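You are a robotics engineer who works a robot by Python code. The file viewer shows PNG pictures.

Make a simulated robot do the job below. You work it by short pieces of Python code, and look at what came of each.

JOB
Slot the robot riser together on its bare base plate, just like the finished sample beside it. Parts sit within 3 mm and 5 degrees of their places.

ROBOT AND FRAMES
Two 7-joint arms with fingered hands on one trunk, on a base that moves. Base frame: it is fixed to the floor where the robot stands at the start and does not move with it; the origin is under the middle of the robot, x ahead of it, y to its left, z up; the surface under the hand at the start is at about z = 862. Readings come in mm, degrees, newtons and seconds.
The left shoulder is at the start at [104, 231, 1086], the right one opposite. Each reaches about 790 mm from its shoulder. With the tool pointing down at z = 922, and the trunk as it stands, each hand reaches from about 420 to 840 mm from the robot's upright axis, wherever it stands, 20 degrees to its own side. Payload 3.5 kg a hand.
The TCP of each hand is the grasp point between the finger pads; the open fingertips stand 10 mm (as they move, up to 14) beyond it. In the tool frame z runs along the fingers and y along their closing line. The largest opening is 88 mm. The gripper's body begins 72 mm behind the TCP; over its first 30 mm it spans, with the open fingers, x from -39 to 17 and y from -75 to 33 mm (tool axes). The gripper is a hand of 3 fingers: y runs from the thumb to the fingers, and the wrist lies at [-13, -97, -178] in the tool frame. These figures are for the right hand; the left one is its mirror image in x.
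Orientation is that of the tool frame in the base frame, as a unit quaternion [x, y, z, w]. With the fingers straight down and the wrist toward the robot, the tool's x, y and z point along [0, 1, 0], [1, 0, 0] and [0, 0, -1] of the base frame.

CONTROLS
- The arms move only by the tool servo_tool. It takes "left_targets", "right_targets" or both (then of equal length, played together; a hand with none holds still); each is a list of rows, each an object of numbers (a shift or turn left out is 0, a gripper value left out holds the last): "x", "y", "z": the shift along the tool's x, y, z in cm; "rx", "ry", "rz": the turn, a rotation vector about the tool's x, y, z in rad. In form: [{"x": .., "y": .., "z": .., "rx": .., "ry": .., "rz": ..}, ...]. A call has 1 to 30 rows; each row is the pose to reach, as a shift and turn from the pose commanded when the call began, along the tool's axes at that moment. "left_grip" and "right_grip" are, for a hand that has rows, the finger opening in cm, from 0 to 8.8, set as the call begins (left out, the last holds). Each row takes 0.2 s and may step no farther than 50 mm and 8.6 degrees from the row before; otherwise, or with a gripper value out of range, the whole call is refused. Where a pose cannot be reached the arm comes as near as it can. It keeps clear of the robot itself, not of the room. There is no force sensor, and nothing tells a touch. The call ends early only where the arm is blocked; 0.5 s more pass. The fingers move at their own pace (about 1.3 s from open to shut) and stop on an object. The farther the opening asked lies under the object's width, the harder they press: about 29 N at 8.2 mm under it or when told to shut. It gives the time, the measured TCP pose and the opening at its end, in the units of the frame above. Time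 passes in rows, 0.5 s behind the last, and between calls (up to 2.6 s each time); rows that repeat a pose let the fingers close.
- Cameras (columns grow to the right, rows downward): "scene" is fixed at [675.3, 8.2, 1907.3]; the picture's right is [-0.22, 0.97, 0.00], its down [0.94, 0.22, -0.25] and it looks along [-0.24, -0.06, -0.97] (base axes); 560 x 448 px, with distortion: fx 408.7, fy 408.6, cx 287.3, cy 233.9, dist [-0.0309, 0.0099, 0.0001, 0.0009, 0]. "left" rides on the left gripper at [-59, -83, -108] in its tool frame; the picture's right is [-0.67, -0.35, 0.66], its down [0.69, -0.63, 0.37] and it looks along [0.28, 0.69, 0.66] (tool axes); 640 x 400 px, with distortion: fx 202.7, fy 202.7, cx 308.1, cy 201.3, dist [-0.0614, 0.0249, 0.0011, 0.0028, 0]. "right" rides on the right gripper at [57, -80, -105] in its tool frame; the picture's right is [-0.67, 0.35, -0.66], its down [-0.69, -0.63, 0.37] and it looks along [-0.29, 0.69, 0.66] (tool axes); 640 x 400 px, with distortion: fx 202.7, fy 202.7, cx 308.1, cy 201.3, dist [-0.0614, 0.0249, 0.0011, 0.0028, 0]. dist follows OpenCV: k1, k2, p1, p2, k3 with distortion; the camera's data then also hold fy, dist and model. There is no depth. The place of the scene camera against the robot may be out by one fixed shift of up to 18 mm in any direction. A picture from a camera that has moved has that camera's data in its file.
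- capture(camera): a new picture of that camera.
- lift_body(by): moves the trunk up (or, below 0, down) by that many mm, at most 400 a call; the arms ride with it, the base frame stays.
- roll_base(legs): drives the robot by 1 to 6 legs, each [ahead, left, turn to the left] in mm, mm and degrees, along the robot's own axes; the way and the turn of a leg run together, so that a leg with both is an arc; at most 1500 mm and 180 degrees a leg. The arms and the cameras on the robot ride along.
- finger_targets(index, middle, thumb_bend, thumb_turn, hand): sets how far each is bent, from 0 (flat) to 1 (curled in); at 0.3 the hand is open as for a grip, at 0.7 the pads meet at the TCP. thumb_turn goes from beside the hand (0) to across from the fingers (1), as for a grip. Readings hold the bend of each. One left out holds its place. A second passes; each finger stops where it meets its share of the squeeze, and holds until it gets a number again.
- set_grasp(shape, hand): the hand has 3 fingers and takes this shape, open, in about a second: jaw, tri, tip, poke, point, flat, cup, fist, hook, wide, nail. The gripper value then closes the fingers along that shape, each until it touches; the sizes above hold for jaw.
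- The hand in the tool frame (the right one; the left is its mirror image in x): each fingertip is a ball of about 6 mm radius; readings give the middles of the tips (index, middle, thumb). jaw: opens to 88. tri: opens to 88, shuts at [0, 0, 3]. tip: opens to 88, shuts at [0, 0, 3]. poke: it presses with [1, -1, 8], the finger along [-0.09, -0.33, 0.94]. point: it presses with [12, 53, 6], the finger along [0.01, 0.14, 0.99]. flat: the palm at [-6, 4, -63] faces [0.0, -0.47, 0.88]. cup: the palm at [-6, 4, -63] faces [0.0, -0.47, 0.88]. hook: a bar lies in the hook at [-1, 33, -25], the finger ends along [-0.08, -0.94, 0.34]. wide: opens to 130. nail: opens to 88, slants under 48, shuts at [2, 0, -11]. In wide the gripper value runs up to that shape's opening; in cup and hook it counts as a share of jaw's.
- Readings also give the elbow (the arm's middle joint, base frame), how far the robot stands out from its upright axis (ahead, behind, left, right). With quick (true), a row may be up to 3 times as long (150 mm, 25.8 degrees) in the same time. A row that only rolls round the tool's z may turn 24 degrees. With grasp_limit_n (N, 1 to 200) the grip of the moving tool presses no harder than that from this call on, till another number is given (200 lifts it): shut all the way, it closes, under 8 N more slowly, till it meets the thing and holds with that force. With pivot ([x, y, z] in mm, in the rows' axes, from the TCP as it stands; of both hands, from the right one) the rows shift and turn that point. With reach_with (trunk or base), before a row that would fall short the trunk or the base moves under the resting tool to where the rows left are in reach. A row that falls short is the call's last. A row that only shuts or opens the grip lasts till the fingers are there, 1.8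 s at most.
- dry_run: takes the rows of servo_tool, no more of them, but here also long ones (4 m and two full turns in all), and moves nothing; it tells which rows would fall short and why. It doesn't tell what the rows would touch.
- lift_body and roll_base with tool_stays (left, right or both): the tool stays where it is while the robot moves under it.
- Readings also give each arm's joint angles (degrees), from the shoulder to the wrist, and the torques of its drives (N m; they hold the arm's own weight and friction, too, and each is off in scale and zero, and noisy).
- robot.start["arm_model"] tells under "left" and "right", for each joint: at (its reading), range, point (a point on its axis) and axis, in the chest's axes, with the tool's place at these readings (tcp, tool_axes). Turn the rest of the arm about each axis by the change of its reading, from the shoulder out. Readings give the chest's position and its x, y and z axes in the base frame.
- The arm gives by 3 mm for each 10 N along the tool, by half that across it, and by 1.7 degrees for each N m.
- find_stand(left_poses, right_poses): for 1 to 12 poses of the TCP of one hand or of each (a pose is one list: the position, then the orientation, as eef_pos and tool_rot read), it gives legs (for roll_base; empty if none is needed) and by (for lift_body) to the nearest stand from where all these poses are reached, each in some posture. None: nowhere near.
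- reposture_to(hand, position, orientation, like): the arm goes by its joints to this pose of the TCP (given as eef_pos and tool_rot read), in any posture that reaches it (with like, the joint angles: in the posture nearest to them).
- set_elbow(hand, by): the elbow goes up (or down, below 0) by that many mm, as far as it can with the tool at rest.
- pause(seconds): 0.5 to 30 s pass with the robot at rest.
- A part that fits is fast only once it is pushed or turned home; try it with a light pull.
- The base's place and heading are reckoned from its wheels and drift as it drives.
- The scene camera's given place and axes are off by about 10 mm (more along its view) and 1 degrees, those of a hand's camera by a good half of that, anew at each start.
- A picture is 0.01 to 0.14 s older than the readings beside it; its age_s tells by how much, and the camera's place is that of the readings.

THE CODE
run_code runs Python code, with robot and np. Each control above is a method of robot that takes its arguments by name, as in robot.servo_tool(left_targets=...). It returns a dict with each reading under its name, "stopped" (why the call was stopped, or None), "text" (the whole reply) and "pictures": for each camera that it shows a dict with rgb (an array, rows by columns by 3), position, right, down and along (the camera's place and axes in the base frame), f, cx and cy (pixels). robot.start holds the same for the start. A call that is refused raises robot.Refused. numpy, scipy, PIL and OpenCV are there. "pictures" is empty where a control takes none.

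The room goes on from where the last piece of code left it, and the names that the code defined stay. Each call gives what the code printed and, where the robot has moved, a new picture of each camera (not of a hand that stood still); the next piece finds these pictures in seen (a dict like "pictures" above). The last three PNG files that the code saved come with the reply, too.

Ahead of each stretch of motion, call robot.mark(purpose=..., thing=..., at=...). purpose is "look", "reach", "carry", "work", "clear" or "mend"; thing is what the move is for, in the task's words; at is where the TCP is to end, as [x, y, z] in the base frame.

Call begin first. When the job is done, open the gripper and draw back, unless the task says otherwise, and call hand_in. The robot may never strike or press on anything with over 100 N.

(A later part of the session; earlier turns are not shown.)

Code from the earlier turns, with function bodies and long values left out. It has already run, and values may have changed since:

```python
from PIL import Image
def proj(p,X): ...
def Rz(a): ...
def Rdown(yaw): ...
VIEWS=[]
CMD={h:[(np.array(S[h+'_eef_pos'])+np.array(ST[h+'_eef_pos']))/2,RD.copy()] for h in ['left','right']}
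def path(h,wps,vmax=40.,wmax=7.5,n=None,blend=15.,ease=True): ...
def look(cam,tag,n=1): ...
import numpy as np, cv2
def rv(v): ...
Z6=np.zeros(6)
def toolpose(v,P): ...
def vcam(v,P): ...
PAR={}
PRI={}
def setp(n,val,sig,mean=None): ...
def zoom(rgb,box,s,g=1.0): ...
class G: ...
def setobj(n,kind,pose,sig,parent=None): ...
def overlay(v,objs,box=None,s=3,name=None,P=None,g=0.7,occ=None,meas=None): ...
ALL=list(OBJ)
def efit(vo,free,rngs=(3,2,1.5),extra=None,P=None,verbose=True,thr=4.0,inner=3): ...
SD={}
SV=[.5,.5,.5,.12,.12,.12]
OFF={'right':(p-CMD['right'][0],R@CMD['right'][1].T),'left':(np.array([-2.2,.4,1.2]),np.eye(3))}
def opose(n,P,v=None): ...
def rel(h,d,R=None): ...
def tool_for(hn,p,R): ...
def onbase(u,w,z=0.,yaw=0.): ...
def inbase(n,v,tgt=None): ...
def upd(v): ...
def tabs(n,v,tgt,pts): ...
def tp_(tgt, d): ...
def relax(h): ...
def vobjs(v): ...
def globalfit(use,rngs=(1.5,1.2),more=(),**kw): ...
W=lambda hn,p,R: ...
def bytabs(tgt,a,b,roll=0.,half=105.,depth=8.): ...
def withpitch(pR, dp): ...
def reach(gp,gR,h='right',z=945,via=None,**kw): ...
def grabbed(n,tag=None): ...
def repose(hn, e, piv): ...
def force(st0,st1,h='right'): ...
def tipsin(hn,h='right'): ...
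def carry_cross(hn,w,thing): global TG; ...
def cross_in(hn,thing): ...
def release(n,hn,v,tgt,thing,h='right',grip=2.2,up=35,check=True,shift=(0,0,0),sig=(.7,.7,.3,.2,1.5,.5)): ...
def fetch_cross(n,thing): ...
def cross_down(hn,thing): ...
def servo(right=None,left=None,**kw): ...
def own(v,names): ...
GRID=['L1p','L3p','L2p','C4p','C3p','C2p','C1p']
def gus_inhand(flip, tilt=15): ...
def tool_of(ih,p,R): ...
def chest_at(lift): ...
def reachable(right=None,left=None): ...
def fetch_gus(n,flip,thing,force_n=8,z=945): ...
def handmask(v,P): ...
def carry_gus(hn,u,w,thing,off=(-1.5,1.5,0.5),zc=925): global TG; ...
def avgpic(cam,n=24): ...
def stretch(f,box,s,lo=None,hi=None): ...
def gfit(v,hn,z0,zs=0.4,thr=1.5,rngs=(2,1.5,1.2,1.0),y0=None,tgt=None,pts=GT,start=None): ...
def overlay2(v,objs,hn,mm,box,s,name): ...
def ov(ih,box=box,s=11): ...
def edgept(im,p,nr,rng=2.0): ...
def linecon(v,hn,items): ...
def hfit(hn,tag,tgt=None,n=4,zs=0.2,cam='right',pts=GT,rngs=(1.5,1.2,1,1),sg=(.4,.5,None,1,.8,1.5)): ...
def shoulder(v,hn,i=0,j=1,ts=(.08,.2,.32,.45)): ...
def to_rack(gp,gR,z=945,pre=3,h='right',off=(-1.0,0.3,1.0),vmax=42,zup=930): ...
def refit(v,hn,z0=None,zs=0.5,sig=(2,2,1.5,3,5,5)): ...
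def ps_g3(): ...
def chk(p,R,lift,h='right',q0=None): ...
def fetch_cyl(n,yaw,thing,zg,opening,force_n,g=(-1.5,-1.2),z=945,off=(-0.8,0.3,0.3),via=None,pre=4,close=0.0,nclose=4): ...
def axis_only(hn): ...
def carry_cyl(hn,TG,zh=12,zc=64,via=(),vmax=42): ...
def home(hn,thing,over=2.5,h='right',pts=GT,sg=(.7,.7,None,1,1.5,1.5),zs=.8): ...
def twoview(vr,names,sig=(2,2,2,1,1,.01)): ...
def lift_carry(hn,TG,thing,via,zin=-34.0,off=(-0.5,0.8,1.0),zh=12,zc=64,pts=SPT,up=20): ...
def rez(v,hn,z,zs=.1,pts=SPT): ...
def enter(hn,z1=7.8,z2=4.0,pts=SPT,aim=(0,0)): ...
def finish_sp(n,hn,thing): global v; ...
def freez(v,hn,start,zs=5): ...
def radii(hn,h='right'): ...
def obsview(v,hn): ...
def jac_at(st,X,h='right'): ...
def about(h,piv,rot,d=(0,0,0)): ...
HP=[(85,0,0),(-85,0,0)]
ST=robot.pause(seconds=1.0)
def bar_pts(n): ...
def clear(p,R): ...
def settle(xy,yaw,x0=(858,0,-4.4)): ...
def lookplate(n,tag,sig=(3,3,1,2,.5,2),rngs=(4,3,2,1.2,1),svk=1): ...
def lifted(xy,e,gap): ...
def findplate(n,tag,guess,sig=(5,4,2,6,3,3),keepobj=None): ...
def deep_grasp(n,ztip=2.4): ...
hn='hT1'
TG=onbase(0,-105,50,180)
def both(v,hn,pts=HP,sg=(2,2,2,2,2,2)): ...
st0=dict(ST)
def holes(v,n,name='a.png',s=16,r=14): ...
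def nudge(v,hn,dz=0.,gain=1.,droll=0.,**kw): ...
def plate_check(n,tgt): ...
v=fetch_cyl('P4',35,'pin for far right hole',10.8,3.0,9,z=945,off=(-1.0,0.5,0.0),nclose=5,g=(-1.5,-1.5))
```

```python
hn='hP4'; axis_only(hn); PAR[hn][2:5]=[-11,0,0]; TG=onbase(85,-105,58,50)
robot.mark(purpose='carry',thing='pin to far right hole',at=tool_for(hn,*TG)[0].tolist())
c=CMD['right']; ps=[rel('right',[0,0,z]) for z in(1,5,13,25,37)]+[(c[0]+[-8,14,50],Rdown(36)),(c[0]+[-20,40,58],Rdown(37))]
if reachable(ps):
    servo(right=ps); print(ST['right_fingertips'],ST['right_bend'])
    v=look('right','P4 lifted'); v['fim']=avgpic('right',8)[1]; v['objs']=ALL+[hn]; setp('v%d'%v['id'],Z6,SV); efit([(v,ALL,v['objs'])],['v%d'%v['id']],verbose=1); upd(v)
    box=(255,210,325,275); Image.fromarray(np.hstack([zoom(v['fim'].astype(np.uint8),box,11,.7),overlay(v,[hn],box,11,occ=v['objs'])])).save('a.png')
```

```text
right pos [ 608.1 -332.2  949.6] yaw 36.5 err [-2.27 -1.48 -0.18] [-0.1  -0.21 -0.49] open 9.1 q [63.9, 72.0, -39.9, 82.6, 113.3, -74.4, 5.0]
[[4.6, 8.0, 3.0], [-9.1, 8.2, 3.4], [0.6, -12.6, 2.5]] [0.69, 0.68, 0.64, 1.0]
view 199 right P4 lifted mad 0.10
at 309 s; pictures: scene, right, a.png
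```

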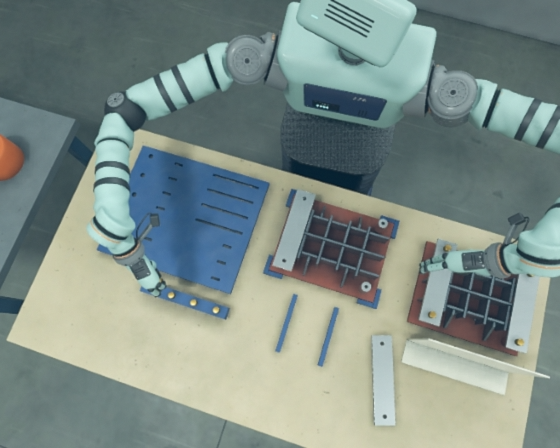

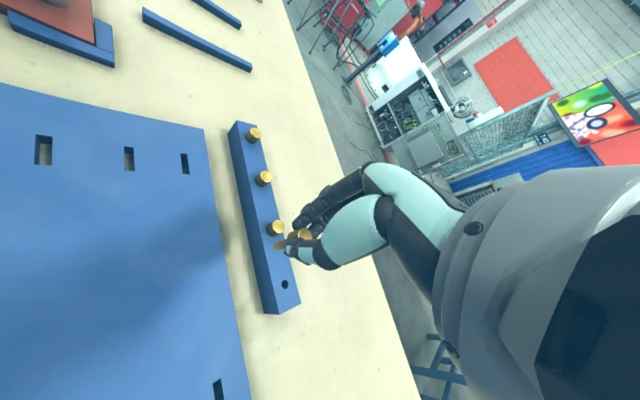

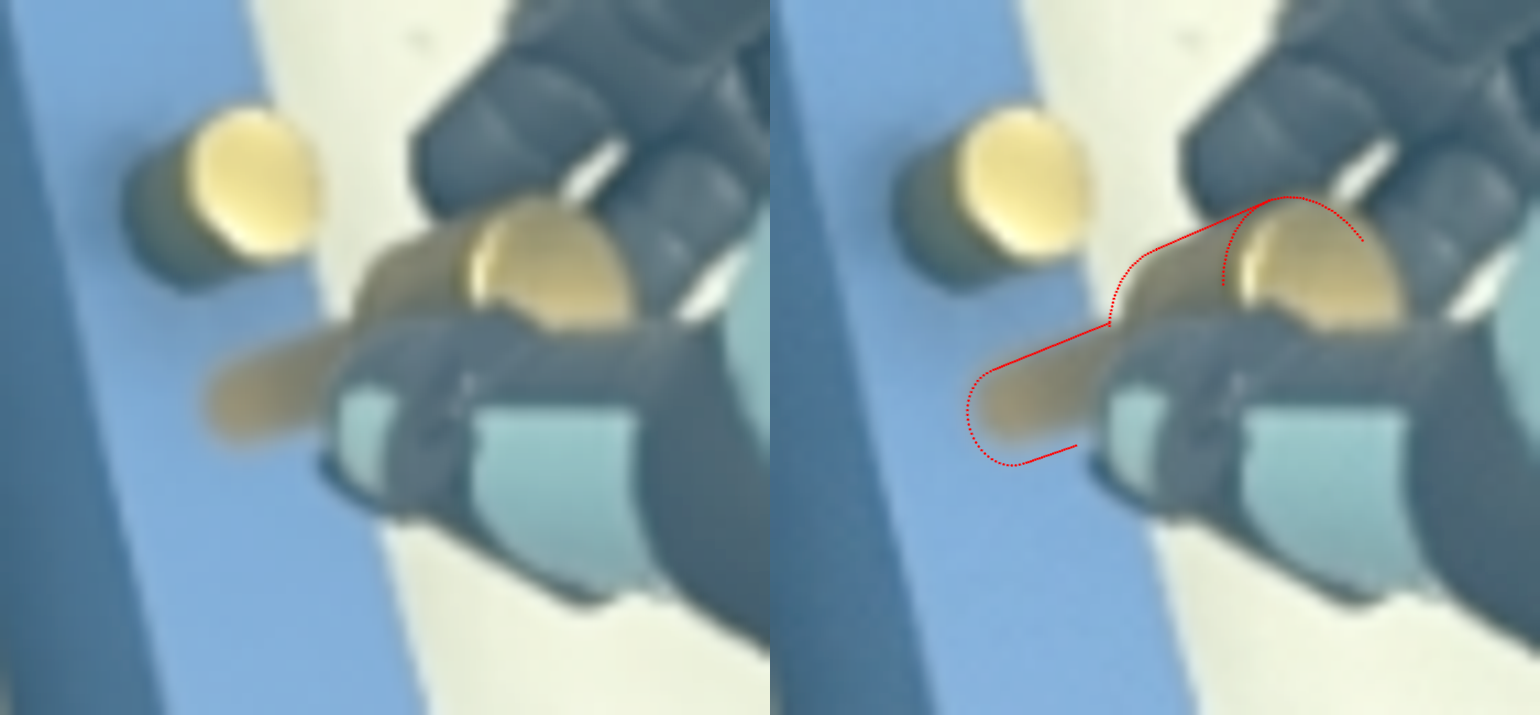

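```python
setp('d_pin',PAR['d_pin'],[.3,.5,.5,2]); PRI[hn]=(np.array([-1.8,-1.9,-11,0,0,0.]),np.array([2,2,.3,3,3,.01]))
M=efit([(v,[hn],v['objs'])],[hn,'d_pin'],rngs=(2.5,2,1.5,1,1),thr=2.5,verbose=2); print(PAR[hn],SD[hn],PAR['d_pin'],SD['d_pin'],radii(hn)); v['held']=(hn,PAR[hn].copy()); vP4=v
overlay2(v,v['objs'],hn,M[0][1][hn],(255,210,325,275),11,'b.png')
PT=[(0,0,-25),(0,0,0)]; OFF['right']=(np.array([-0.7,2.0,1.0]),np.eye(3))
ps=path('right',[W(hn,*tp_(TG,[-15,-8,40,0,0,0])),W(hn,*tp_(TG,[0,0,37,0,0,0])),W(hn,*tp_(TG,[0,0,30,0,0,0]))],vmax=42,blend=10); print([p[0].round().tolist() for p in ps])
if reachable(ps+[W(hn,*tp_(TG,[0,0,-3,0,0,0]))]):
    servo(right=ps); print(ST['right_fingertips'],ST['right_bend'])
    v=hfit(hn,'P4 hover',n=8,zs=.3,rngs=(3,2.5,2,1.2,1),sg=(2,2,None,4,4,.01),pts=PT); print(radii(hn))
    vl=obsview(v,hn); q=proj(vcam(vl,PAR),TG[0]+[0,0,20])[0].round().astype(int); box=(q[0]-22,q[1]-22,q[0]+22,q[1]+22)
    overlay2(v,v['objs'],hn,v['mm'],(255,210,325,275),11,'b.png')
    Image.fromarray(np.hstack([zoom(vl['fim'].astype(np.uint8),box,14,.7),overlay(vl,[hn],box,14,occ=vl['objs'])])).save('a.png')
```

```text
view 199 right P4 lifted mad 0.10 hP4:60/64(0.10)
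[ -1.55  -2.45 -10.99   1.79  -0.84   0.  ] [0.29 0.21 0.3  0.71 0.97 0.01] [15.63 13.57  7.07 25.4 ] [0.27 0.32 0.17 0.84] (array([12.1, 11.8, 11.4]), array([7.6, 7.7, 8.6]))
[[602.0, -313.0, 951.0], [585.0, -278.0, 953.0], [568.0, -243.0, 956.0], [550.0, -207.0, 958.0], [533.0, -172.0, 961.0], [516.0, -137.0, 963.0], [499.0, -102.0, 966.0], [486.0, -66.0, 967.0], [489.0, -54.0, 958.0]]
right pos [486.5 -53.7 958.1] yaw 45.1 err [-2.14  0.75  0.21] [-0.08 -0.14 -0.39] open 8.1 q [80.4, 53.9, -55.8, 117.9, 91.0, -84.0, 59.8]
[[6.0, 7.8, 3.2], [-9.1, 8.2, 3.4], [0.6, -12.6, 2.5]] [0.69, 0.68, 0.64, 1.0]
 view 200 fit 51/62 mad 0.11 in hand [ -1.96  -2.26 -10.97   1.95  -0.35   0.  ] off [-1.55  2.04  0.33]
 vs target [-1.    0.82 29.36  0.05  0.51 -0.34] pts [[-1.23, 0.84, 4.36], [-1.0, 0.82, 29.36]]
 tips in part [[9.8, 8.5, 7.4], [10.2, -6.6, 7.7], [-10.6, 3.1, 8.4]]
(array([13. , 12.1, 11. ]), array([7.4, 7.7, 8.4]))
at 311 s; pictures: scene, right, b.png, a.png
```

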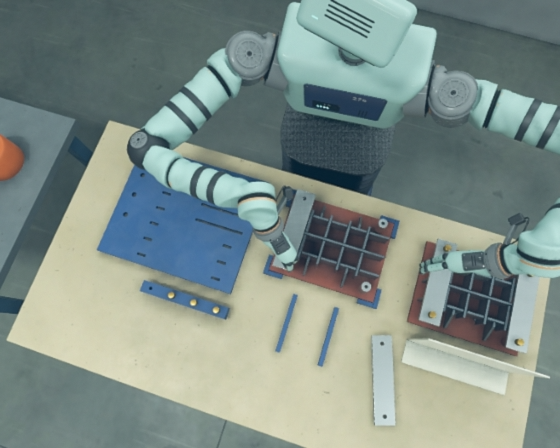

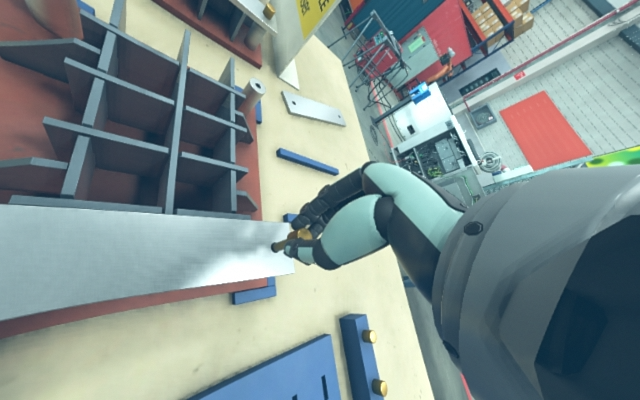

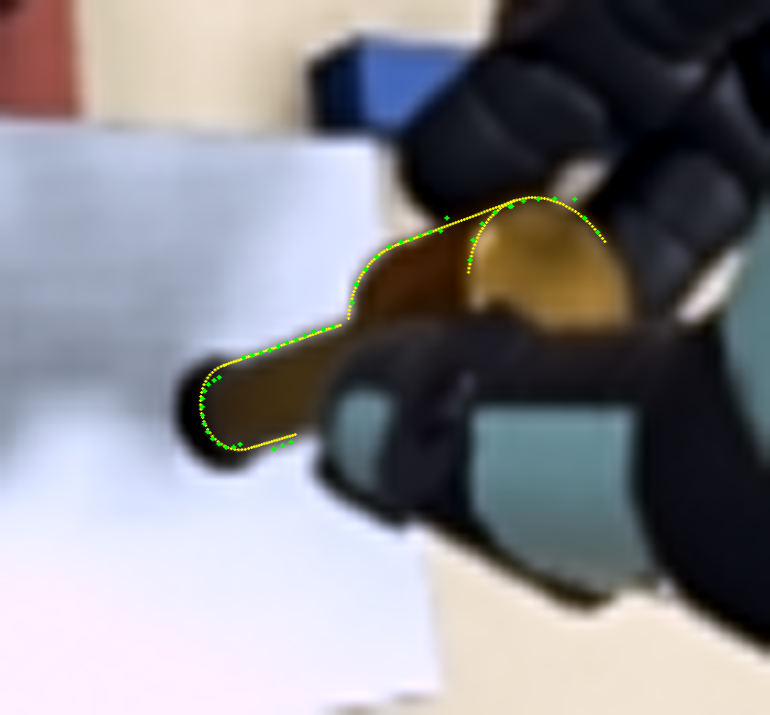

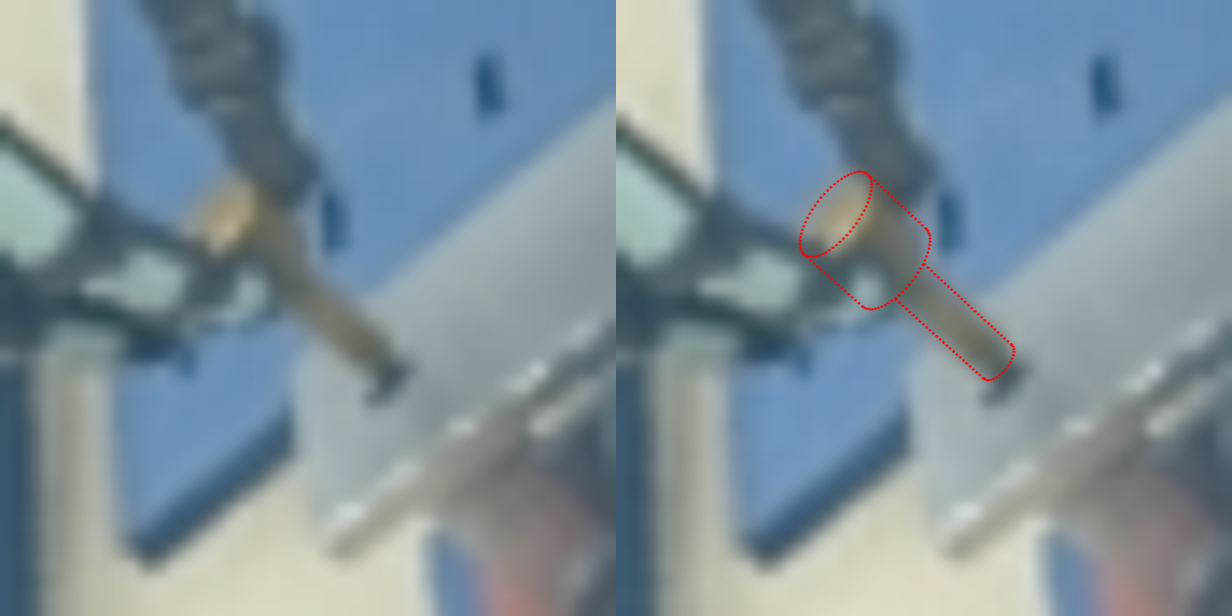

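```python
TG=onbase(85.05,-105.35,58,50); st0=dict(ST)
servo(right=[W(hn,*tp_(TG,[0,0,z,0,0,0])) for z in (27,23,18.5,13)]); print(force(st0,ST)[0],ST['right_fingertips'])
v=hfit(hn,'P4 enter',n=8,zs=1.0,rngs=(3,2.5,2,1.2,1),sg=(1,1,None,3,3,.01),pts=PT); print(radii(hn))
overlay2(v,v['objs'],hn,v['mm'],(255,210,325,275),11,'b.png')
```

```text
right pos [489.  -54.4 942.7] yaw 45.7 err [-0.85  0.33  1.16] [ 0.22  0.   -0.1 ] open 8.0 q [77.7, 53.6, -55.9, 117.6, 87.8, -81.7, 57.8]
[ 0.04 -0.35 -0.31] [[5.5, 7.1, 3.3], [-9.5, 8.6, 2.8], [0.4, -13.0, 3.7]]
 view 202 fit 30/36 mad 0.09 in hand [ -1.94  -2.09 -10.87   3.69  -2.95   0.  ] off [-0.4   1.45  0.53]
 vs target [ 0.45 -1.03 13.27  2.   -2.8   0.2 ] pts [[1.67, -0.15, -11.68], [0.45, -1.03, 13.27]]
 tips in part [[9.4, 8.1, 6.6], [11.0, -6.9, 8.0], [-10.7, 3.0, 7.6]]
(array([12.4, 12.9, 11.1]), array([6.6, 8. , 7.6]))
at 312 s; pictures: scene, right, b.png
```

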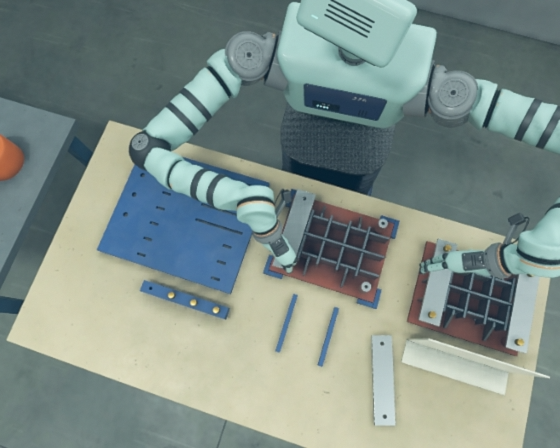

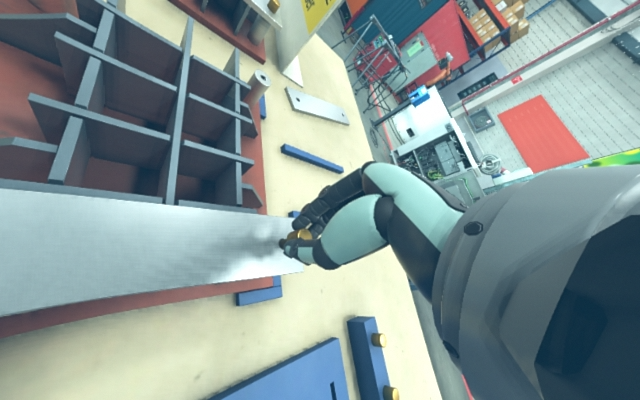

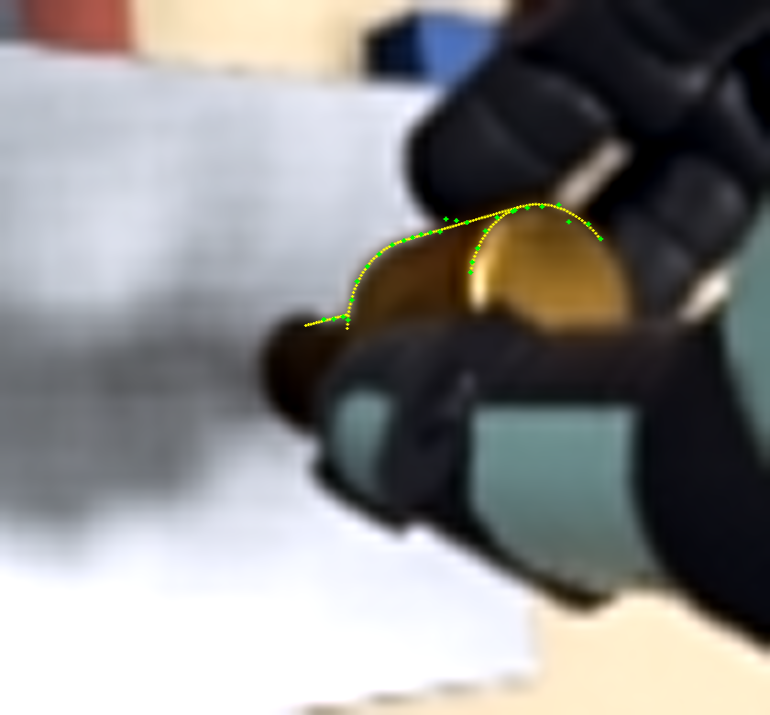

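```python
robot.mark(purpose='work',thing='press pin home',at=tool_for(hn,*TG)[0].tolist())
d=TG[1]@np.array([-0.3,0.7,0]); servo(right=[rel('right',d*.7+[0,0,-6]),rel('right',d+[0,0,-11.5]),rel('right',d+[0,0,-15.3])]); print(force(st0,ST)[0],ST['right_fingertips'])
v=hfit(hn,'P4 home',n=8,zs=1.0,rngs=(3,2.5,2,1.2,1),sg=(1,1,None,3,3,.01),pts=PT); print(radii(hn),toolpose(v,PAR)[0])
vl=obsview(v,hn); q=proj(vcam(vl,PAR),TG[0]+[0,0,10])[0].round().astype(int); box=(q[0]-22,q[1]-22,q[0]+22,q[1]+22)
overlay2(v,v['objs'],hn,v['mm'],(255,210,325,275),11,'b.png')
Image.fromarray(np.hstack([zoom(vl['fim'].astype(np.uint8),box,14,.7),overlay(vl,[hn],box,14,occ=vl['objs'])])).save('a.png')
```

```text
right pos [487.8 -53.1 927.9] yaw 45.7 err [-1.34  1.35  1.66] [ 0.32 -0.04 -0.1 ] open 8.1 q [75.9, 53.0, -56.5, 117.7, 85.3, -80.7, 57.5]
[-0.06 -0.65 -3.51] [[5.5, 7.1, 3.3], [-9.4, 7.1, 3.4], [0.4, -13.0, 3.7]]
 view 203 fit 24/31 mad 0.12 in hand [ -1.63  -2.12 -10.54   2.99  -4.11  -0.  ] off [-0.81  1.64  2.38]
 vs target [ 0.32  0.08  0.15  1.27 -4.    0.22] pts [[2.07, 0.64, -24.78], [0.32, 0.08, 0.15]]
 tips in part [[9.2, 8.0, 6.2], [9.2, -6.9, 6.9], [-10.9, 2.9, 7.5]]
(array([12.2, 11.5, 11.2]), array([6.2, 6.9, 7.5])) [488.33 -52.81 928.62]
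at 313 s; pictures: scene, right, b.png, a.png
```

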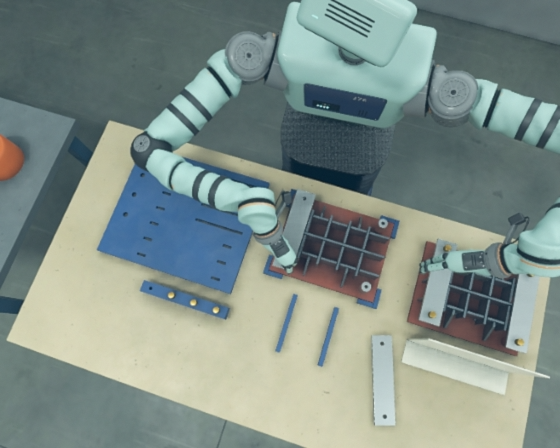

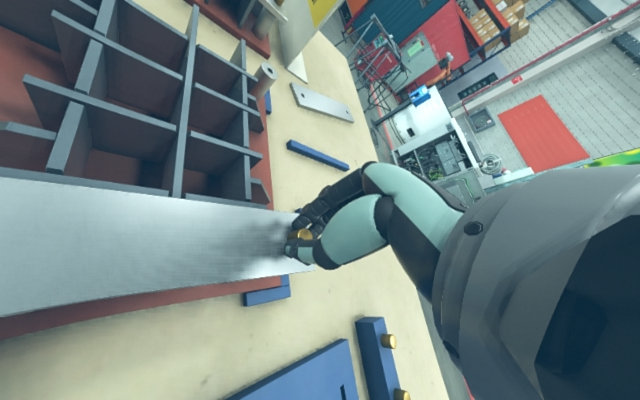

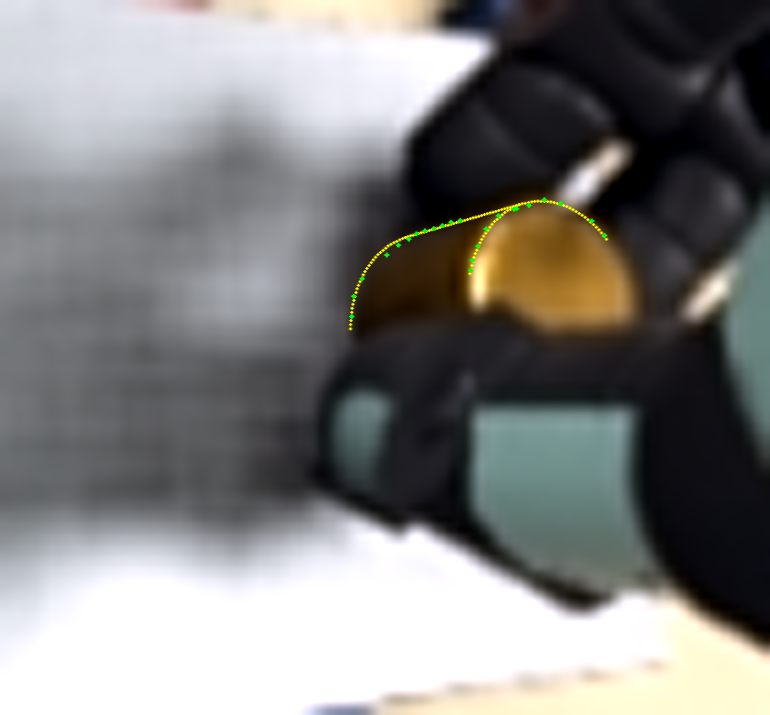

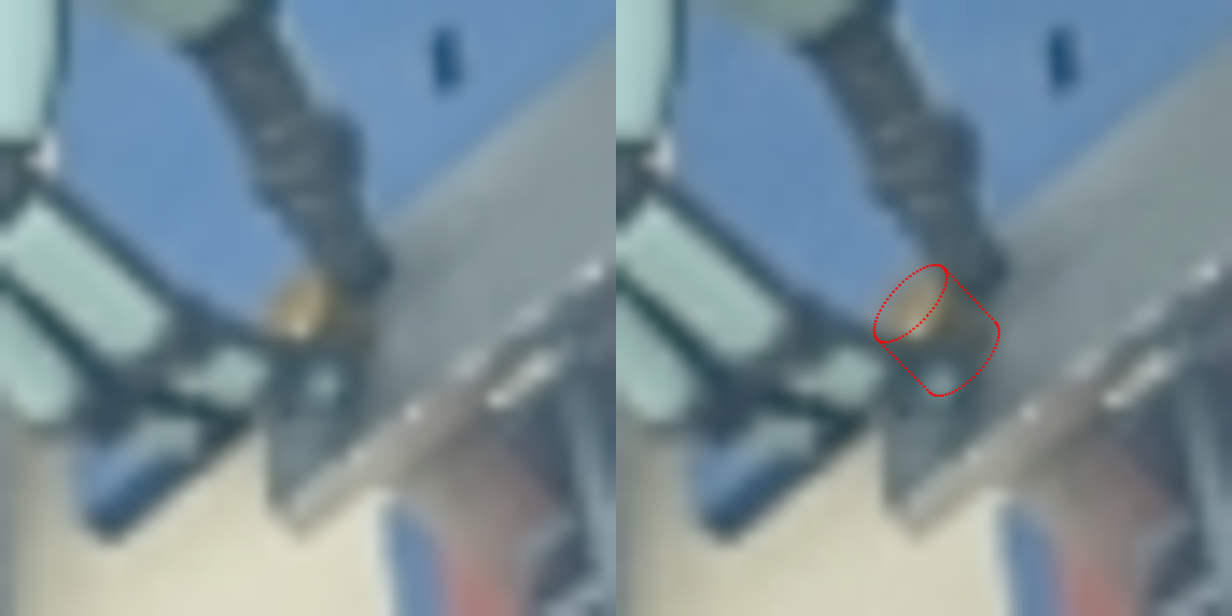

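```python
setp('d_pin',PAR['d_pin'],[.01]*4)
def release_pin(n,hn,v,thing,plate,up=24):
    v=release(n,hn,v,TG,thing,grip=2.8,up=up,check=False); pn=n+'p'; setobj(pn,'pin',np.r_[TG[0],0,0,0],[1,1,1.5,.5,.5,.01])
    v=look('right','check '+pn); v['fim']=avgpic('right',8)[1]; setp('v%d'%v['id'],Z6,SV); v['objs']=list(ALL)
    vl=look('left','observer'); vl['fim']=avgpic('left',8)[1]; setp('v%d'%vl['id'],Z6,SV); vl['objs']=list(ALL)
    st=[o for o in ALL if o not in(pn,plate)]; efit([(v,st,ALL),(vl,st,ALL)],['v%d'%v['id'],'v%d'%vl['id']],verbose=0); upd(v)
    setp(plate,PAR[plate],[1,1,.1,.05,.05,.5]); efit([(v,[pn,plate],ALL),(vl,[pn,plate],ALL)],[pn,plate],rngs=(2,1.5,1.2,1),verbose=2)
    print(pn,inbase(pn,v),SD[pn][:3]); print(plate,inbase(plate,v),'holes',[(opose('base',PAR)[1].T@(opose(plate,PAR)[0]+opose(plate,PAR)[1]@[s,0,0]-opose('base',PAR)[0])).round(2).tolist() for s in(85,-85)])
    setp(pn,PAR[pn],[.3,.3,.3,.3,.3,.01]); overlay(v,[pn,plate],(230,190,340,300),8,'a.png',occ=ALL); return v
v=release_pin('P4',hn,v,'pin in far right hole','T1p')
```

```text
314.7 [[5.1, 20.1, 2.6], [-9.4, 20.0, 3.1], [0.0, -21.4, 3.3]]
view 205 right check P4p mad 0.19 P4p:42/43(0.12) T1p:469/487(0.20)
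view 206 left observer mad 0.29 P4p:54/55(0.19) T1p:256/266(0.30)
P4p [  85.67 -105.04   57.94   -0.34   -0.22    4.54] [0.18 0.09 0.23]
T1p [   0.   -105.44   49.74    0.1     0.03 -179.83] holes [[-85.0, -105.7, 49.7], [85.0, -105.18, 49.79]]
at 315 s; pictures: scene, right, a.png
```

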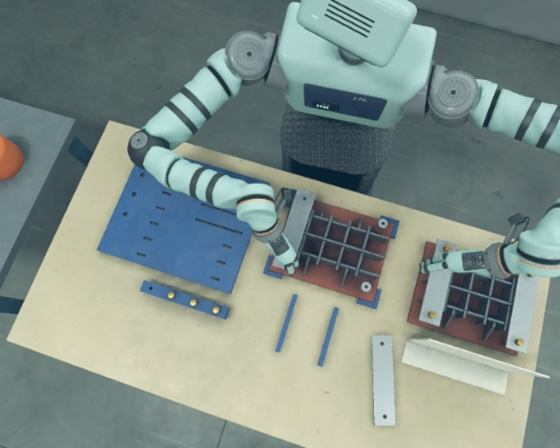

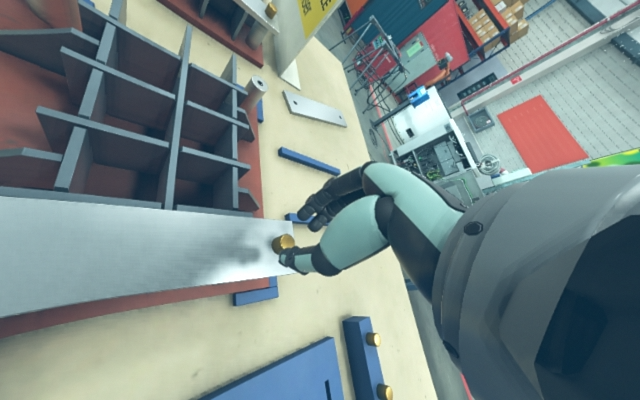

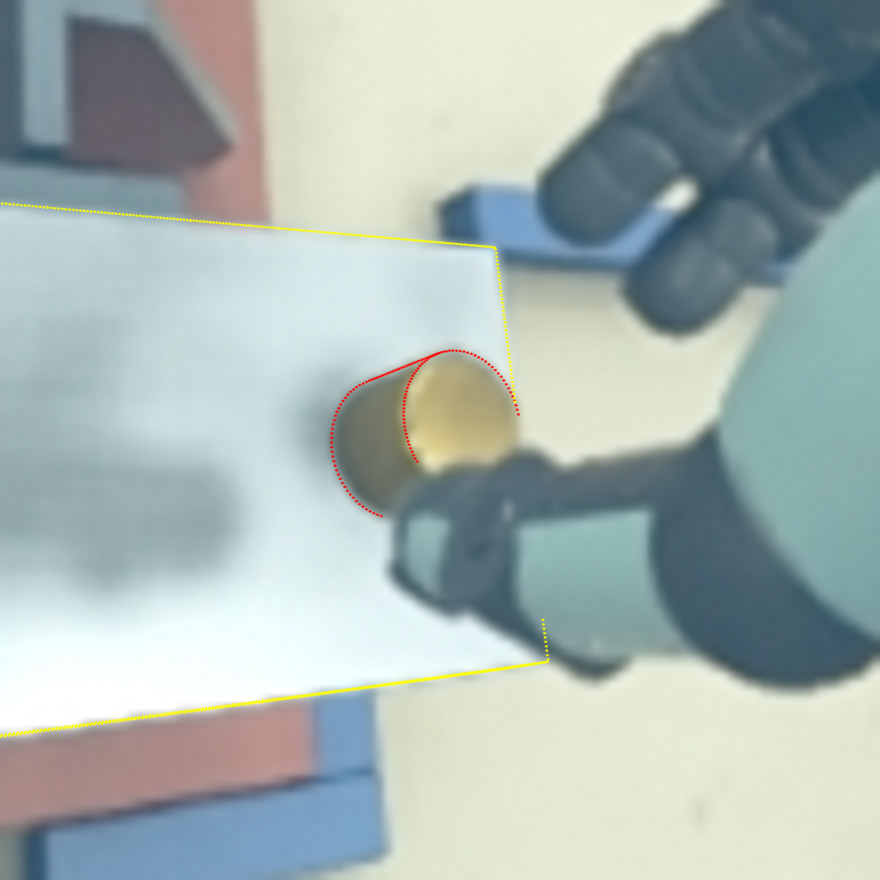

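```python
def pin_carry(hn,TG,thing,via,off=(-1.2,2.0,0.5),zh=30):
    zin=PAR[hn[1:]][2]-toolpose(VIEWS[-1],PAR)[0][2]; axis_only(hn); PAR[hn]=np.array([-1.8,-2.2,zin,1.5,-0.5,0.]); print('zin',zin)
    robot.mark(purpose='carry',thing=thing,at=tool_for(hn,*TG)[0].tolist())
    c=CMD['right']; OFF['right']=(np.array(off),np.eye(3)); up=W(hn,*tp_(TG,[0,0,38,0,0,0])); d=(via[0][0] if via else up[0])-c[0]; d[2]=0; d/=np.linalg.norm(d)
    ps=[rel('right',[0,0,z]) for z in(1,5,14)]; keep=CMD['right']; CMD['right']=list(ps[-1])
    ps+=path('right',[(c[0]+[0,0,42],c[1]),(c[0]+d*35+[0,0,64],c[1])]+via+[up,W(hn,*tp_(TG,[0,0,zh,0,0,0]))],vmax=40,blend=8); CMD['right']=keep
    print([p[0].round().tolist() for p in ps])
    if not reachable(ps+[W(hn,*tp_(TG,[0,0,-3,0,0,0]))]): return None
    servo(right=ps); print(ST['right_fingertips'],ST['right_bend'])
    v=hfit(hn,hn+' hover',n=8,zs=.3,rngs=(3,2.5,2,1.2,1),sg=(2,2,None,4,4,.01),pts=PT); print(radii(hn))
    vl=obsview(v,hn); q=proj(vcam(vl,PAR),TG[0]+[0,0,20])[0].round().astype(int); box=(q[0]-22,q[1]-22,q[0]+22,q[1]+22)
    overlay2(v,v['objs'],hn,v['mm'],(255,210,325,275),11,'b.png')
    if min(box)>=0 and box[2]<=640 and box[3]<=400: Image.fromarray(np.hstack([zoom(vl['fim'].astype(np.uint8),box,14,.7),overlay(vl,[hn],box,14,occ=vl['objs'])])).save('a.png')
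    return v
PAR['P3'][2]=880.0
v=fetch_cyl('P3',60,'pin for near right hole',10.8,3.0,9,z=948,off=(-1.0,0.5,-0.6),nclose=5,g=(-1.8,-1.8))
if 'hP3' in PAR:
    hn='hP3'; TG=onbase(-84.9,-105.1,58,116)
    v=pin_carry(hn,TG,'pin to near right hole',[(np.array([430,-150,966.]),Rdown(98))],off=(-1.5,2.3,0.8))
```

```text
10
right pos [ 631.7 -312.8  895.2] yaw 60.0 err [-2.28 -2.12 -0.2 ] [ 0.14  0.08 -0.02] open 29.1 q [66.7, 58.4, -39.9, 61.7, 125.1, -84.7, -26.6]
view 207 right pregrasp P3 mad 0.11 
 tool [ 632.73 -310.57  895.64] yaw 59.91 dv [ 1.04  1.52  0.17  0.05 -0.05 -0.04] | tool-cmd [-1.25  0.11  0.24] [ 0.19 -0.01 -0.09]
 pregrasp error [-0.25 -0.39  4.84]
318.6 9.7 [[6.0, 7.1, 3.0], [-8.5, 10.3, 2.4], [0.0, -14.8, 3.0]] [0.69, 0.67, 0.64, 1.0]
view 208 right grasped P3 mad 0.11 
 tool [ 633.56 -309.57  891.19] yaw 59.85 dv [ 0.55  1.12 -0.57  0.05  0.   -0.12] | tool-cmd [-0.66  0.72  0.64] [ 0.31 -0.06 -0.24]
 moved [ 0.42 -0.44  0.02  2.07 -1.11  0.  ]
 in hand [ -2.81  -2.2  -11.16   1.95  -1.08 -59.85]
 tips in part [[-2.0, 13.0, 7.8], [12.2, 8.5, 8.3], [-7.8, -9.0, 8.6]]
zin -11.194231627450563
[[634.0, -310.0, 892.0], [634.0, -310.0, 896.0], [634.0, -310.0, 905.0], [634.0, -310.0, 924.0], [615.0, -295.0, 948.0], [586.0, -273.0, 956.0], [557.0, -249.0, 958.0], [527.0, -226.0, 960.0], [497.0, -202.0, 962.0], [467.0, -179.0, 964.0], [437.0, -155.0, 966.0], [409.0, -130.0, 966.0], [381.0, -104.0, 966.0], [353.0, -77.0, 966.0], [326.0, -51.0, 966.0], [318.0, -44.0, 958.0]]
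right pos [317.8 -43.2 960.1] yaw 111.3 err [-0.05  0.51  1.74] [ 0.35 -0.1  -0.14] open 9.0 q [73.2, 53.3, -47.8, 132.4, 124.9, -84.1, 3.2]
[[4.8, 6.3, 3.0], [-9.1, 7.9, 2.1], [-0.2, -12.5, 1.8]] [0.7, 0.69, 0.64, 1.0]
 view 209 fit 62/66 mad 0.16 in hand [ -1.71  -3.09 -11.16   2.3   -0.14  -0.  ] off [-1.22  1.49  1.92]
 vs target [-0.76 -0.92 31.19  0.45  0.25 -0.21] pts [[-0.86, -0.72, 6.2], [-0.76, -0.92, 31.19]]
 tips in part [[8.0, 8.2, 7.8], [9.6, -5.6, 9.3], [-10.8, 3.3, 9.3]]
(array([11.5, 11.2, 11.3]), array([7.8, 9.3, 9.3]))
at 322 s; pictures: scene, right, b.png, a.png
```

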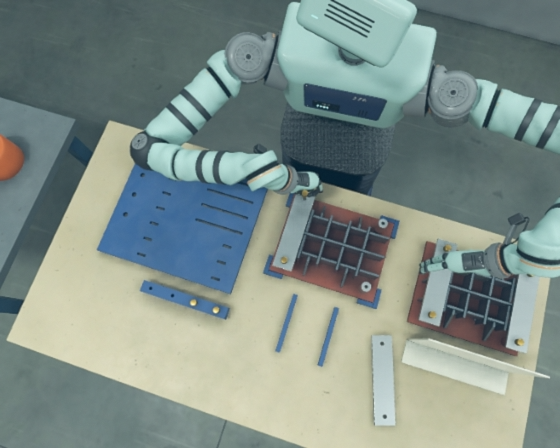

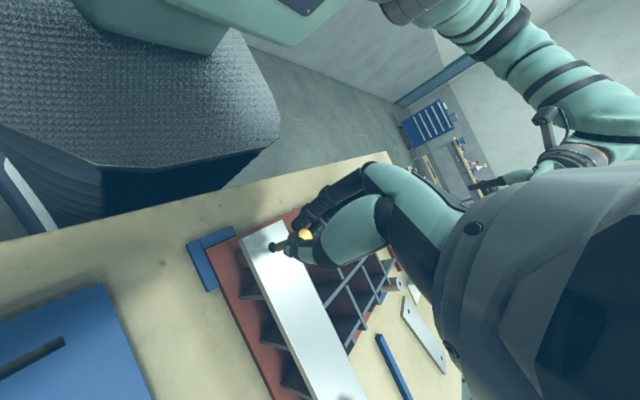

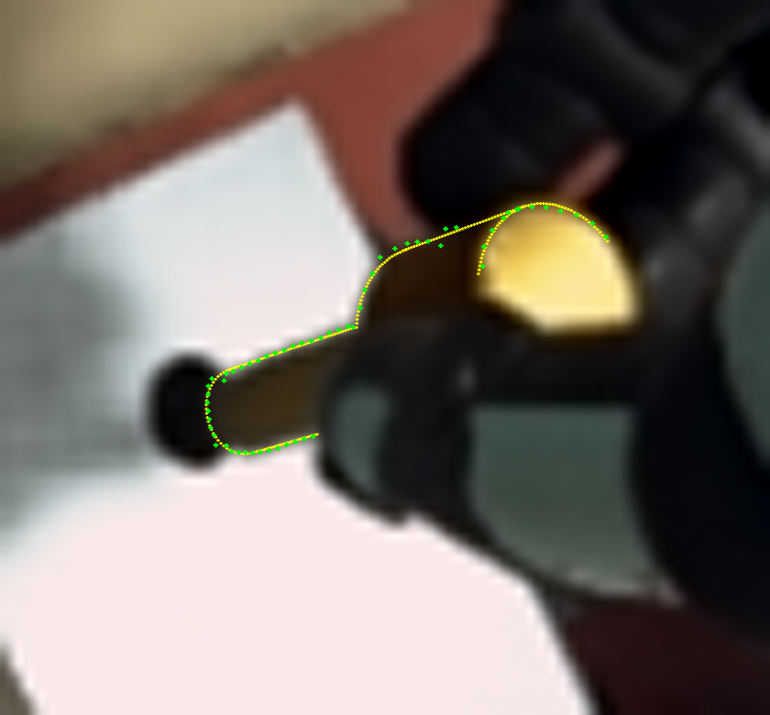

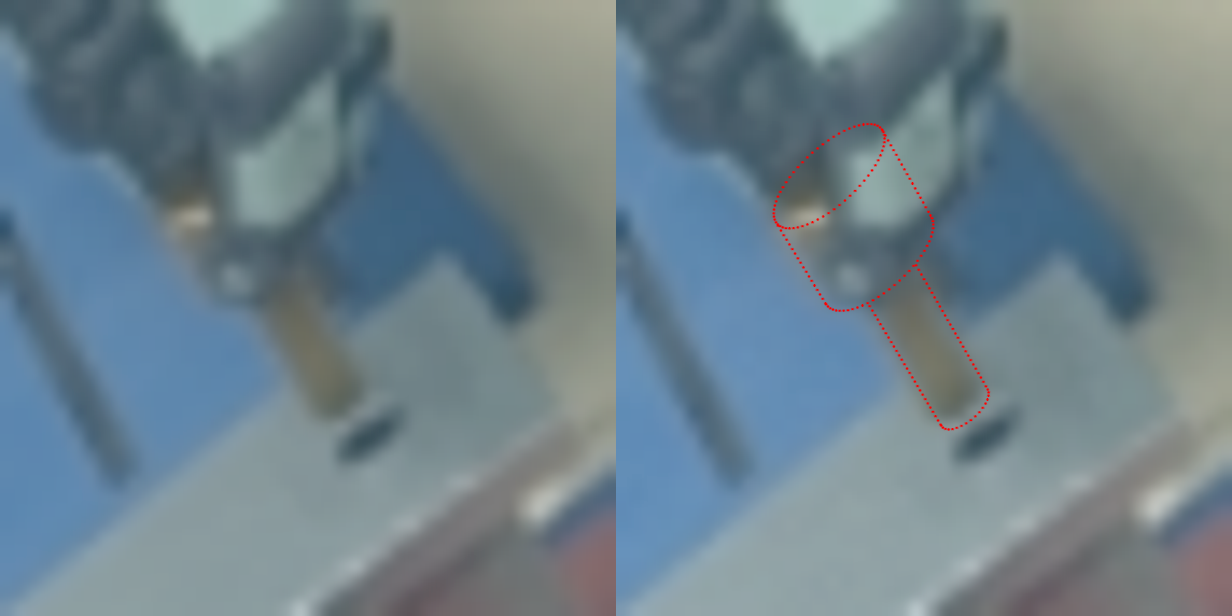

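```python
vl=VIEWS[-1]; print(vl['tag'])
setp('d_pin',PAR['d_pin'],[.2,.3,.3,2]); PRI[hn]=(np.r_[PAR[hn][:2],-11.2,PAR[hn][3:]],np.array([2,2,.3,4,4,.01]))
M=efit([(v,[hn],v['objs']),(vl,[hn],vl['objs'])],[hn,'d_pin'],rngs=(1.5,1.5,1.2,1),thr=2.5,verbose=2); print(PAR[hn],SD[hn],PAR['d_pin'],SD['d_pin'],radii(hn)); print(inbase(hn,v,TG),tabs(hn,v,TG,PT).round(2).tolist())
q=proj(vcam(vl,PAR),TG[0]+[0,0,20])[0].round().astype(int); box=(q[0]-22,q[1]-22,q[0]+22,q[1]+22)
Image.fromarray(np.hstack([overlay(v,[hn,'T1p'],(260,215,304,259),14,occ=v['objs']),overlay(vl,[hn,'T1p'],box,14,occ=vl['objs'])])).save('a.png')
```

```text
observer
view 209 right hP3 hover mad 0.13 hP3:63/67(0.13)
view 210 left observer mad 0.45 hP3:73/89(0.45)
[ -1.73  -3.05 -11.19   2.56   0.49  -0.  ] [0.2  0.14 0.2  0.56 0.79 0.01] [15.59 13.53  7.23 24.8 ] [0.16 0.2  0.13 0.73] (array([11.4, 11.1, 11.3]), array([7.9, 9.4, 9.2]))
[-0.77 -0.87 31.17  0.71  0.87 -0.21] [[-1.15, -0.56, 6.17], [-0.77, -0.87, 31.17]]
at 322 s; pictures: a.png
```

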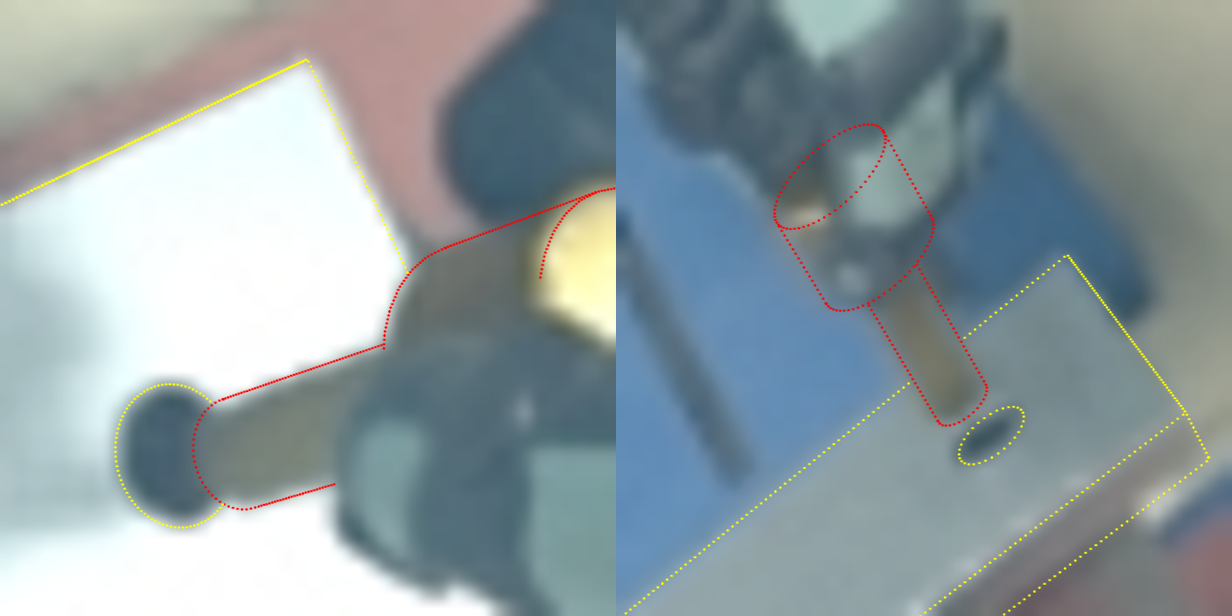

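```python
setp('d_pin',PAR['d_pin'],[.01]*4)
def pin_in(n,hn,thing,plate):
    global v
    st0=dict(ST); z0=PAR[hn][2]
    servo(right=[W(hn,*tp_(TG,[0,0,z,0,0,0])) for z in (27.5,23,18.5,13)]); f=force(st0,ST)[0]; print(f,ST['right_fingertips'])
    v=hfit(hn,n+' enter',n=8,zs=1.0,rngs=(3,2.5,2,1.2,1),sg=(1,1,None,1.5,1.5,.01),pts=PT); e=inbase(hn,v,TG); print(radii(hn))
    overlay2(v,v['objs'],hn,v['mm'],(255,210,325,275),11,'b.png')
    if abs(f[2])>2.5 or PAR[hn][2]>z0+1.2 or e[2]>14.6: print('CHECK'); return False
    robot.mark(purpose='work',thing='press pin home',at=tool_for(hn,*TG)[0].tolist())
    d=TG[1]@np.array([-.7*e[0],-.7*e[1],0]); z=e[2]
    servo(right=[rel('right',d*.7+[0,0,-z*.45]),rel('right',d+[0,0,-z+1.5]),rel('right',d+[0,0,-z-2.3])]); print(force(st0,ST)[0],ST['right_fingertips'])
    v=hfit(hn,n+' home',n=8,zs=1.0,rngs=(3,2.5,2,1.2,1),sg=(1,1,None,1.5,1.5,.01),pts=PT); e=inbase(hn,v,TG); print(radii(hn),toolpose(v,PAR)[0])
    if abs(e[2])>1.3: print('CHECK'); return False
    return True
if pin_in('P3',hn,'pin in near right hole','T1p'): v=release_pin('P3',hn,v,'pin in near right hole','T1p',up=26)
```

```text
right pos [316.3 -41.8 941.4] yaw 111.3 err [-0.38  1.73  1.23] [ 0.26 -0.04 -0.33] open 7.7 q [69.4, 52.7, -48.4, 133.0, 120.7, -82.7, 1.2]
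[-0.13  1.33 -2.03] [[5.0, 4.2, 2.7], [-8.3, 5.5, 1.0], [-0.1, -6.6, 0.7]]
 view 211 fit 24/31 mad 0.23 in hand [ -1.76  -3.13 -11.17   2.92   0.29  -0.  ] off [-0.89  2.33  0.74]
 vs target [ 0.64 -0.66 11.83  0.51 -0.34 -0.23] pts [[0.78, -0.43, -13.17], [0.64, -0.66, 11.83]]
 tips in part [[5.9, 8.6, 8.1], [7.2, -4.6, 10.5], [-4.9, 3.6, 10.3]]
(array([10.4,  8.6,  6. ]), array([ 8.1, 10.5, 10.3]))
right pos [314.  -44.6 939.6] yaw 111.2 err [-2.42 -0.49 13.56] [ 0.26 -0.62 -0.45] open 0.0 q [69.0, 53.0, -48.5, 133.2, 120.2, -82.6, 0.9]
Traceback (most recent call last):
  File "code189", line 15, in <module>
    if pin_in('P3',hn,'pin in near right hole','T1p'): v=release_pin('P3',hn,v,'pin in near right hole','T1p',up=26)
       ~~~~~~^^^^^^^^^^^^^^^^^^^^^^^^^^^^^^^^^^^^^^^^
  File "code189", line 11, in pin_in
    servo(right=[rel('right',d*.7+[0,0,-z*.45]),rel('right',d+[0,0,-z+1.5]),rel('right',d+[0,0,-z-2.3])]); print(force(st0,ST)[0],ST['right_fingertips'])
    ~~~~~^^^^^^^^^^^^^^^^^^^^^^^^^^^^^^^^^^^^^^^^^^^^^^^^^^^^^^^^^^^^^^^^^^^^^^^^^^^^^^^^^^^^^^^^^^^^^^^^
  File "code76", line 11, in servo
    raise RuntimeError('hand is far from its aim: '+r['text'][:600])
RuntimeError: hand is far from its aim: clock: 324.7
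left_eef_pos: [445.9, 290.8, 1051.8]
left_tool_rot: [0.992, 0.13, 0.002, -0.001]
left_opening: 87.7
left_shape: jaw
left_bend: [0.3, 0.3, 0.3, 0.97]
left_fingertips: [[-4.6, 49.3, 1.6], [9.2, 50.0, 3.1], [0.0, -50.4, 0.5]]
left_joint angles: [82.1, 97.8, -57.9, 107.5, 155.6, -81.7, -23.3]
left_joint torques: [9.14, 5.68, 6.59, -1.25, 0.24, 0.18, 0.05]
left_elbow: [178.9, 513.3, 1193.3]
right_eef_pos: [314.0, -44.6, 939.6]
right_tool_rot: [-0.184, 0.983, 0.008, 0.024]
right_opening: 0.0
right_shape: jaw
right_bend: [0.71, 0.72, 0.71, 1.0]
right_fingertips: [[4.1, 2.2, 3.1], [-8.6,
at 325 s; pictures: scene, right, b.png
```

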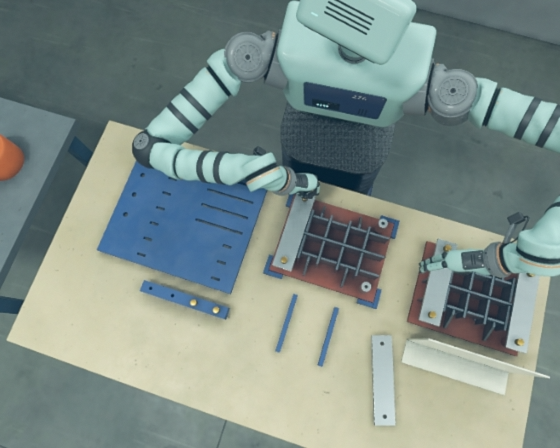

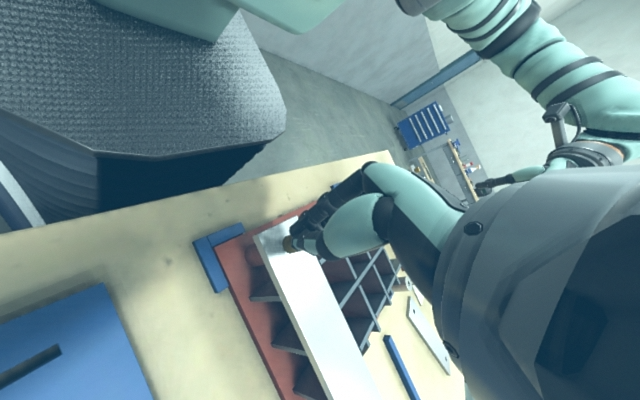

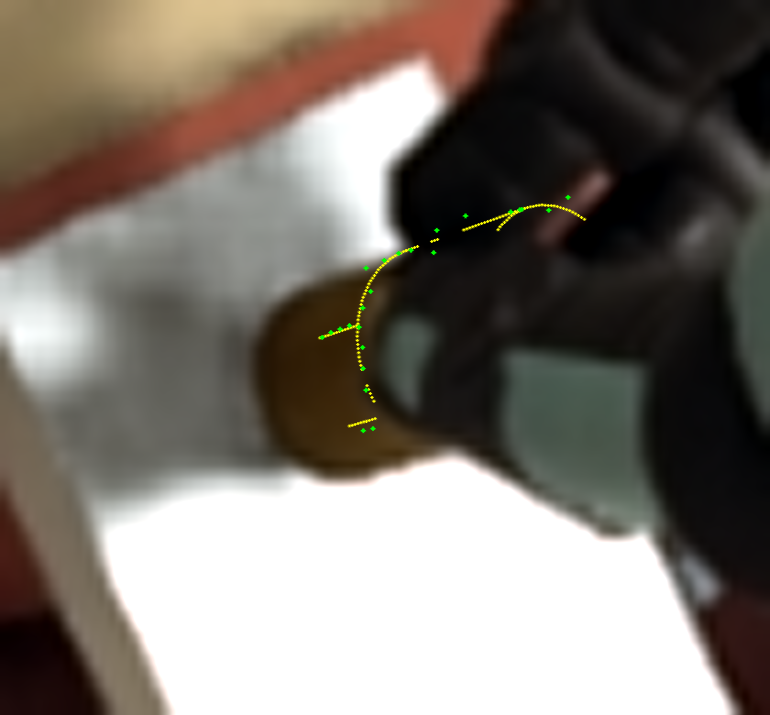

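```python
print(force(st0,ST)[0],ST['stopped'])
c=CMD['right']; robot.mark(purpose='clear',thing='pin in near right hole',at=(c[0]+[0,0,32]).tolist())
servo(right=[rel('right',[-0.5,-0.5,12]),rel('right',[0,0,22]),rel('right',[0,0,32])])
def check_pin(pn,plate):
    setobj(pn,'pin',np.r_[TG[0],0,0,0],[1,1,1.5,.5,.5,.01])
    if pn not in ALL: ALL.append(pn)
    v=look('right','check '+pn); v['fim']=avgpic('right',8)[1]; setp('v%d'%v['id'],Z6,SV); v['objs']=list(ALL)
    vl=look('left','observer'); vl['fim']=avgpic('left',8)[1]; setp('v%d'%vl['id'],Z6,SV); vl['objs']=list(ALL)
    st=[o for o in ALL if o not in(pn,plate)]; efit([(v,st,ALL),(vl,st,ALL)],['v%d'%v['id'],'v%d'%vl['id']],verbose=0); upd(v)
    setp(plate,PAR[plate],[1,1,.1,.05,.05,.5]); efit([(v,[pn,plate],ALL),(vl,[pn,plate],ALL)],[pn,plate],rngs=(2,1.5,1.2,1),verbose=2)
    print(pn,inbase(pn,v),SD[pn][:3]); print(plate,inbase(plate,v),'holes',[(opose('base',PAR)[1].T@(opose(plate,PAR)[0]+opose(plate,PAR)[1]@[s,0,0]-opose('base',PAR)[0])).round(2).tolist() for s in(85,-85)])
    setp(pn,PAR[pn],[.3,.3,.3,.3,.3,.01]); overlay(v,[pn,plate],(230,190,340,300),8,'a.png',occ=ALL); return v
v=check_pin('P3p','T1p')
```

```text
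[ -1.79   7.59 -36.47] None
right pos [316.4 -42.8 959. ] yaw 111.2 err [-0.02  1.31  0.96] [ 0.26 -0.04 -0.44] open 0.0 q [72.3, 53.9, -47.4, 133.0, 124.2, -82.9, 2.1]
view 212 right check P3p mad 0.12 P3p:67/69(0.15) T1p:380/418(0.11)
view 213 left observer mad 0.29 P3p:52/55(0.21) T1p:224/231(0.31)
P3p [ -84.57 -104.07   58.05   -0.53    0.22    4.54] [0.08 0.13 0.14]
T1p [   0.27 -105.41   49.78    0.13    0.02  179.58] holes [[-84.73, -104.78, 49.75], [85.26, -106.03, 49.81]]
at 328 s; pictures: scene, right, a.png
```

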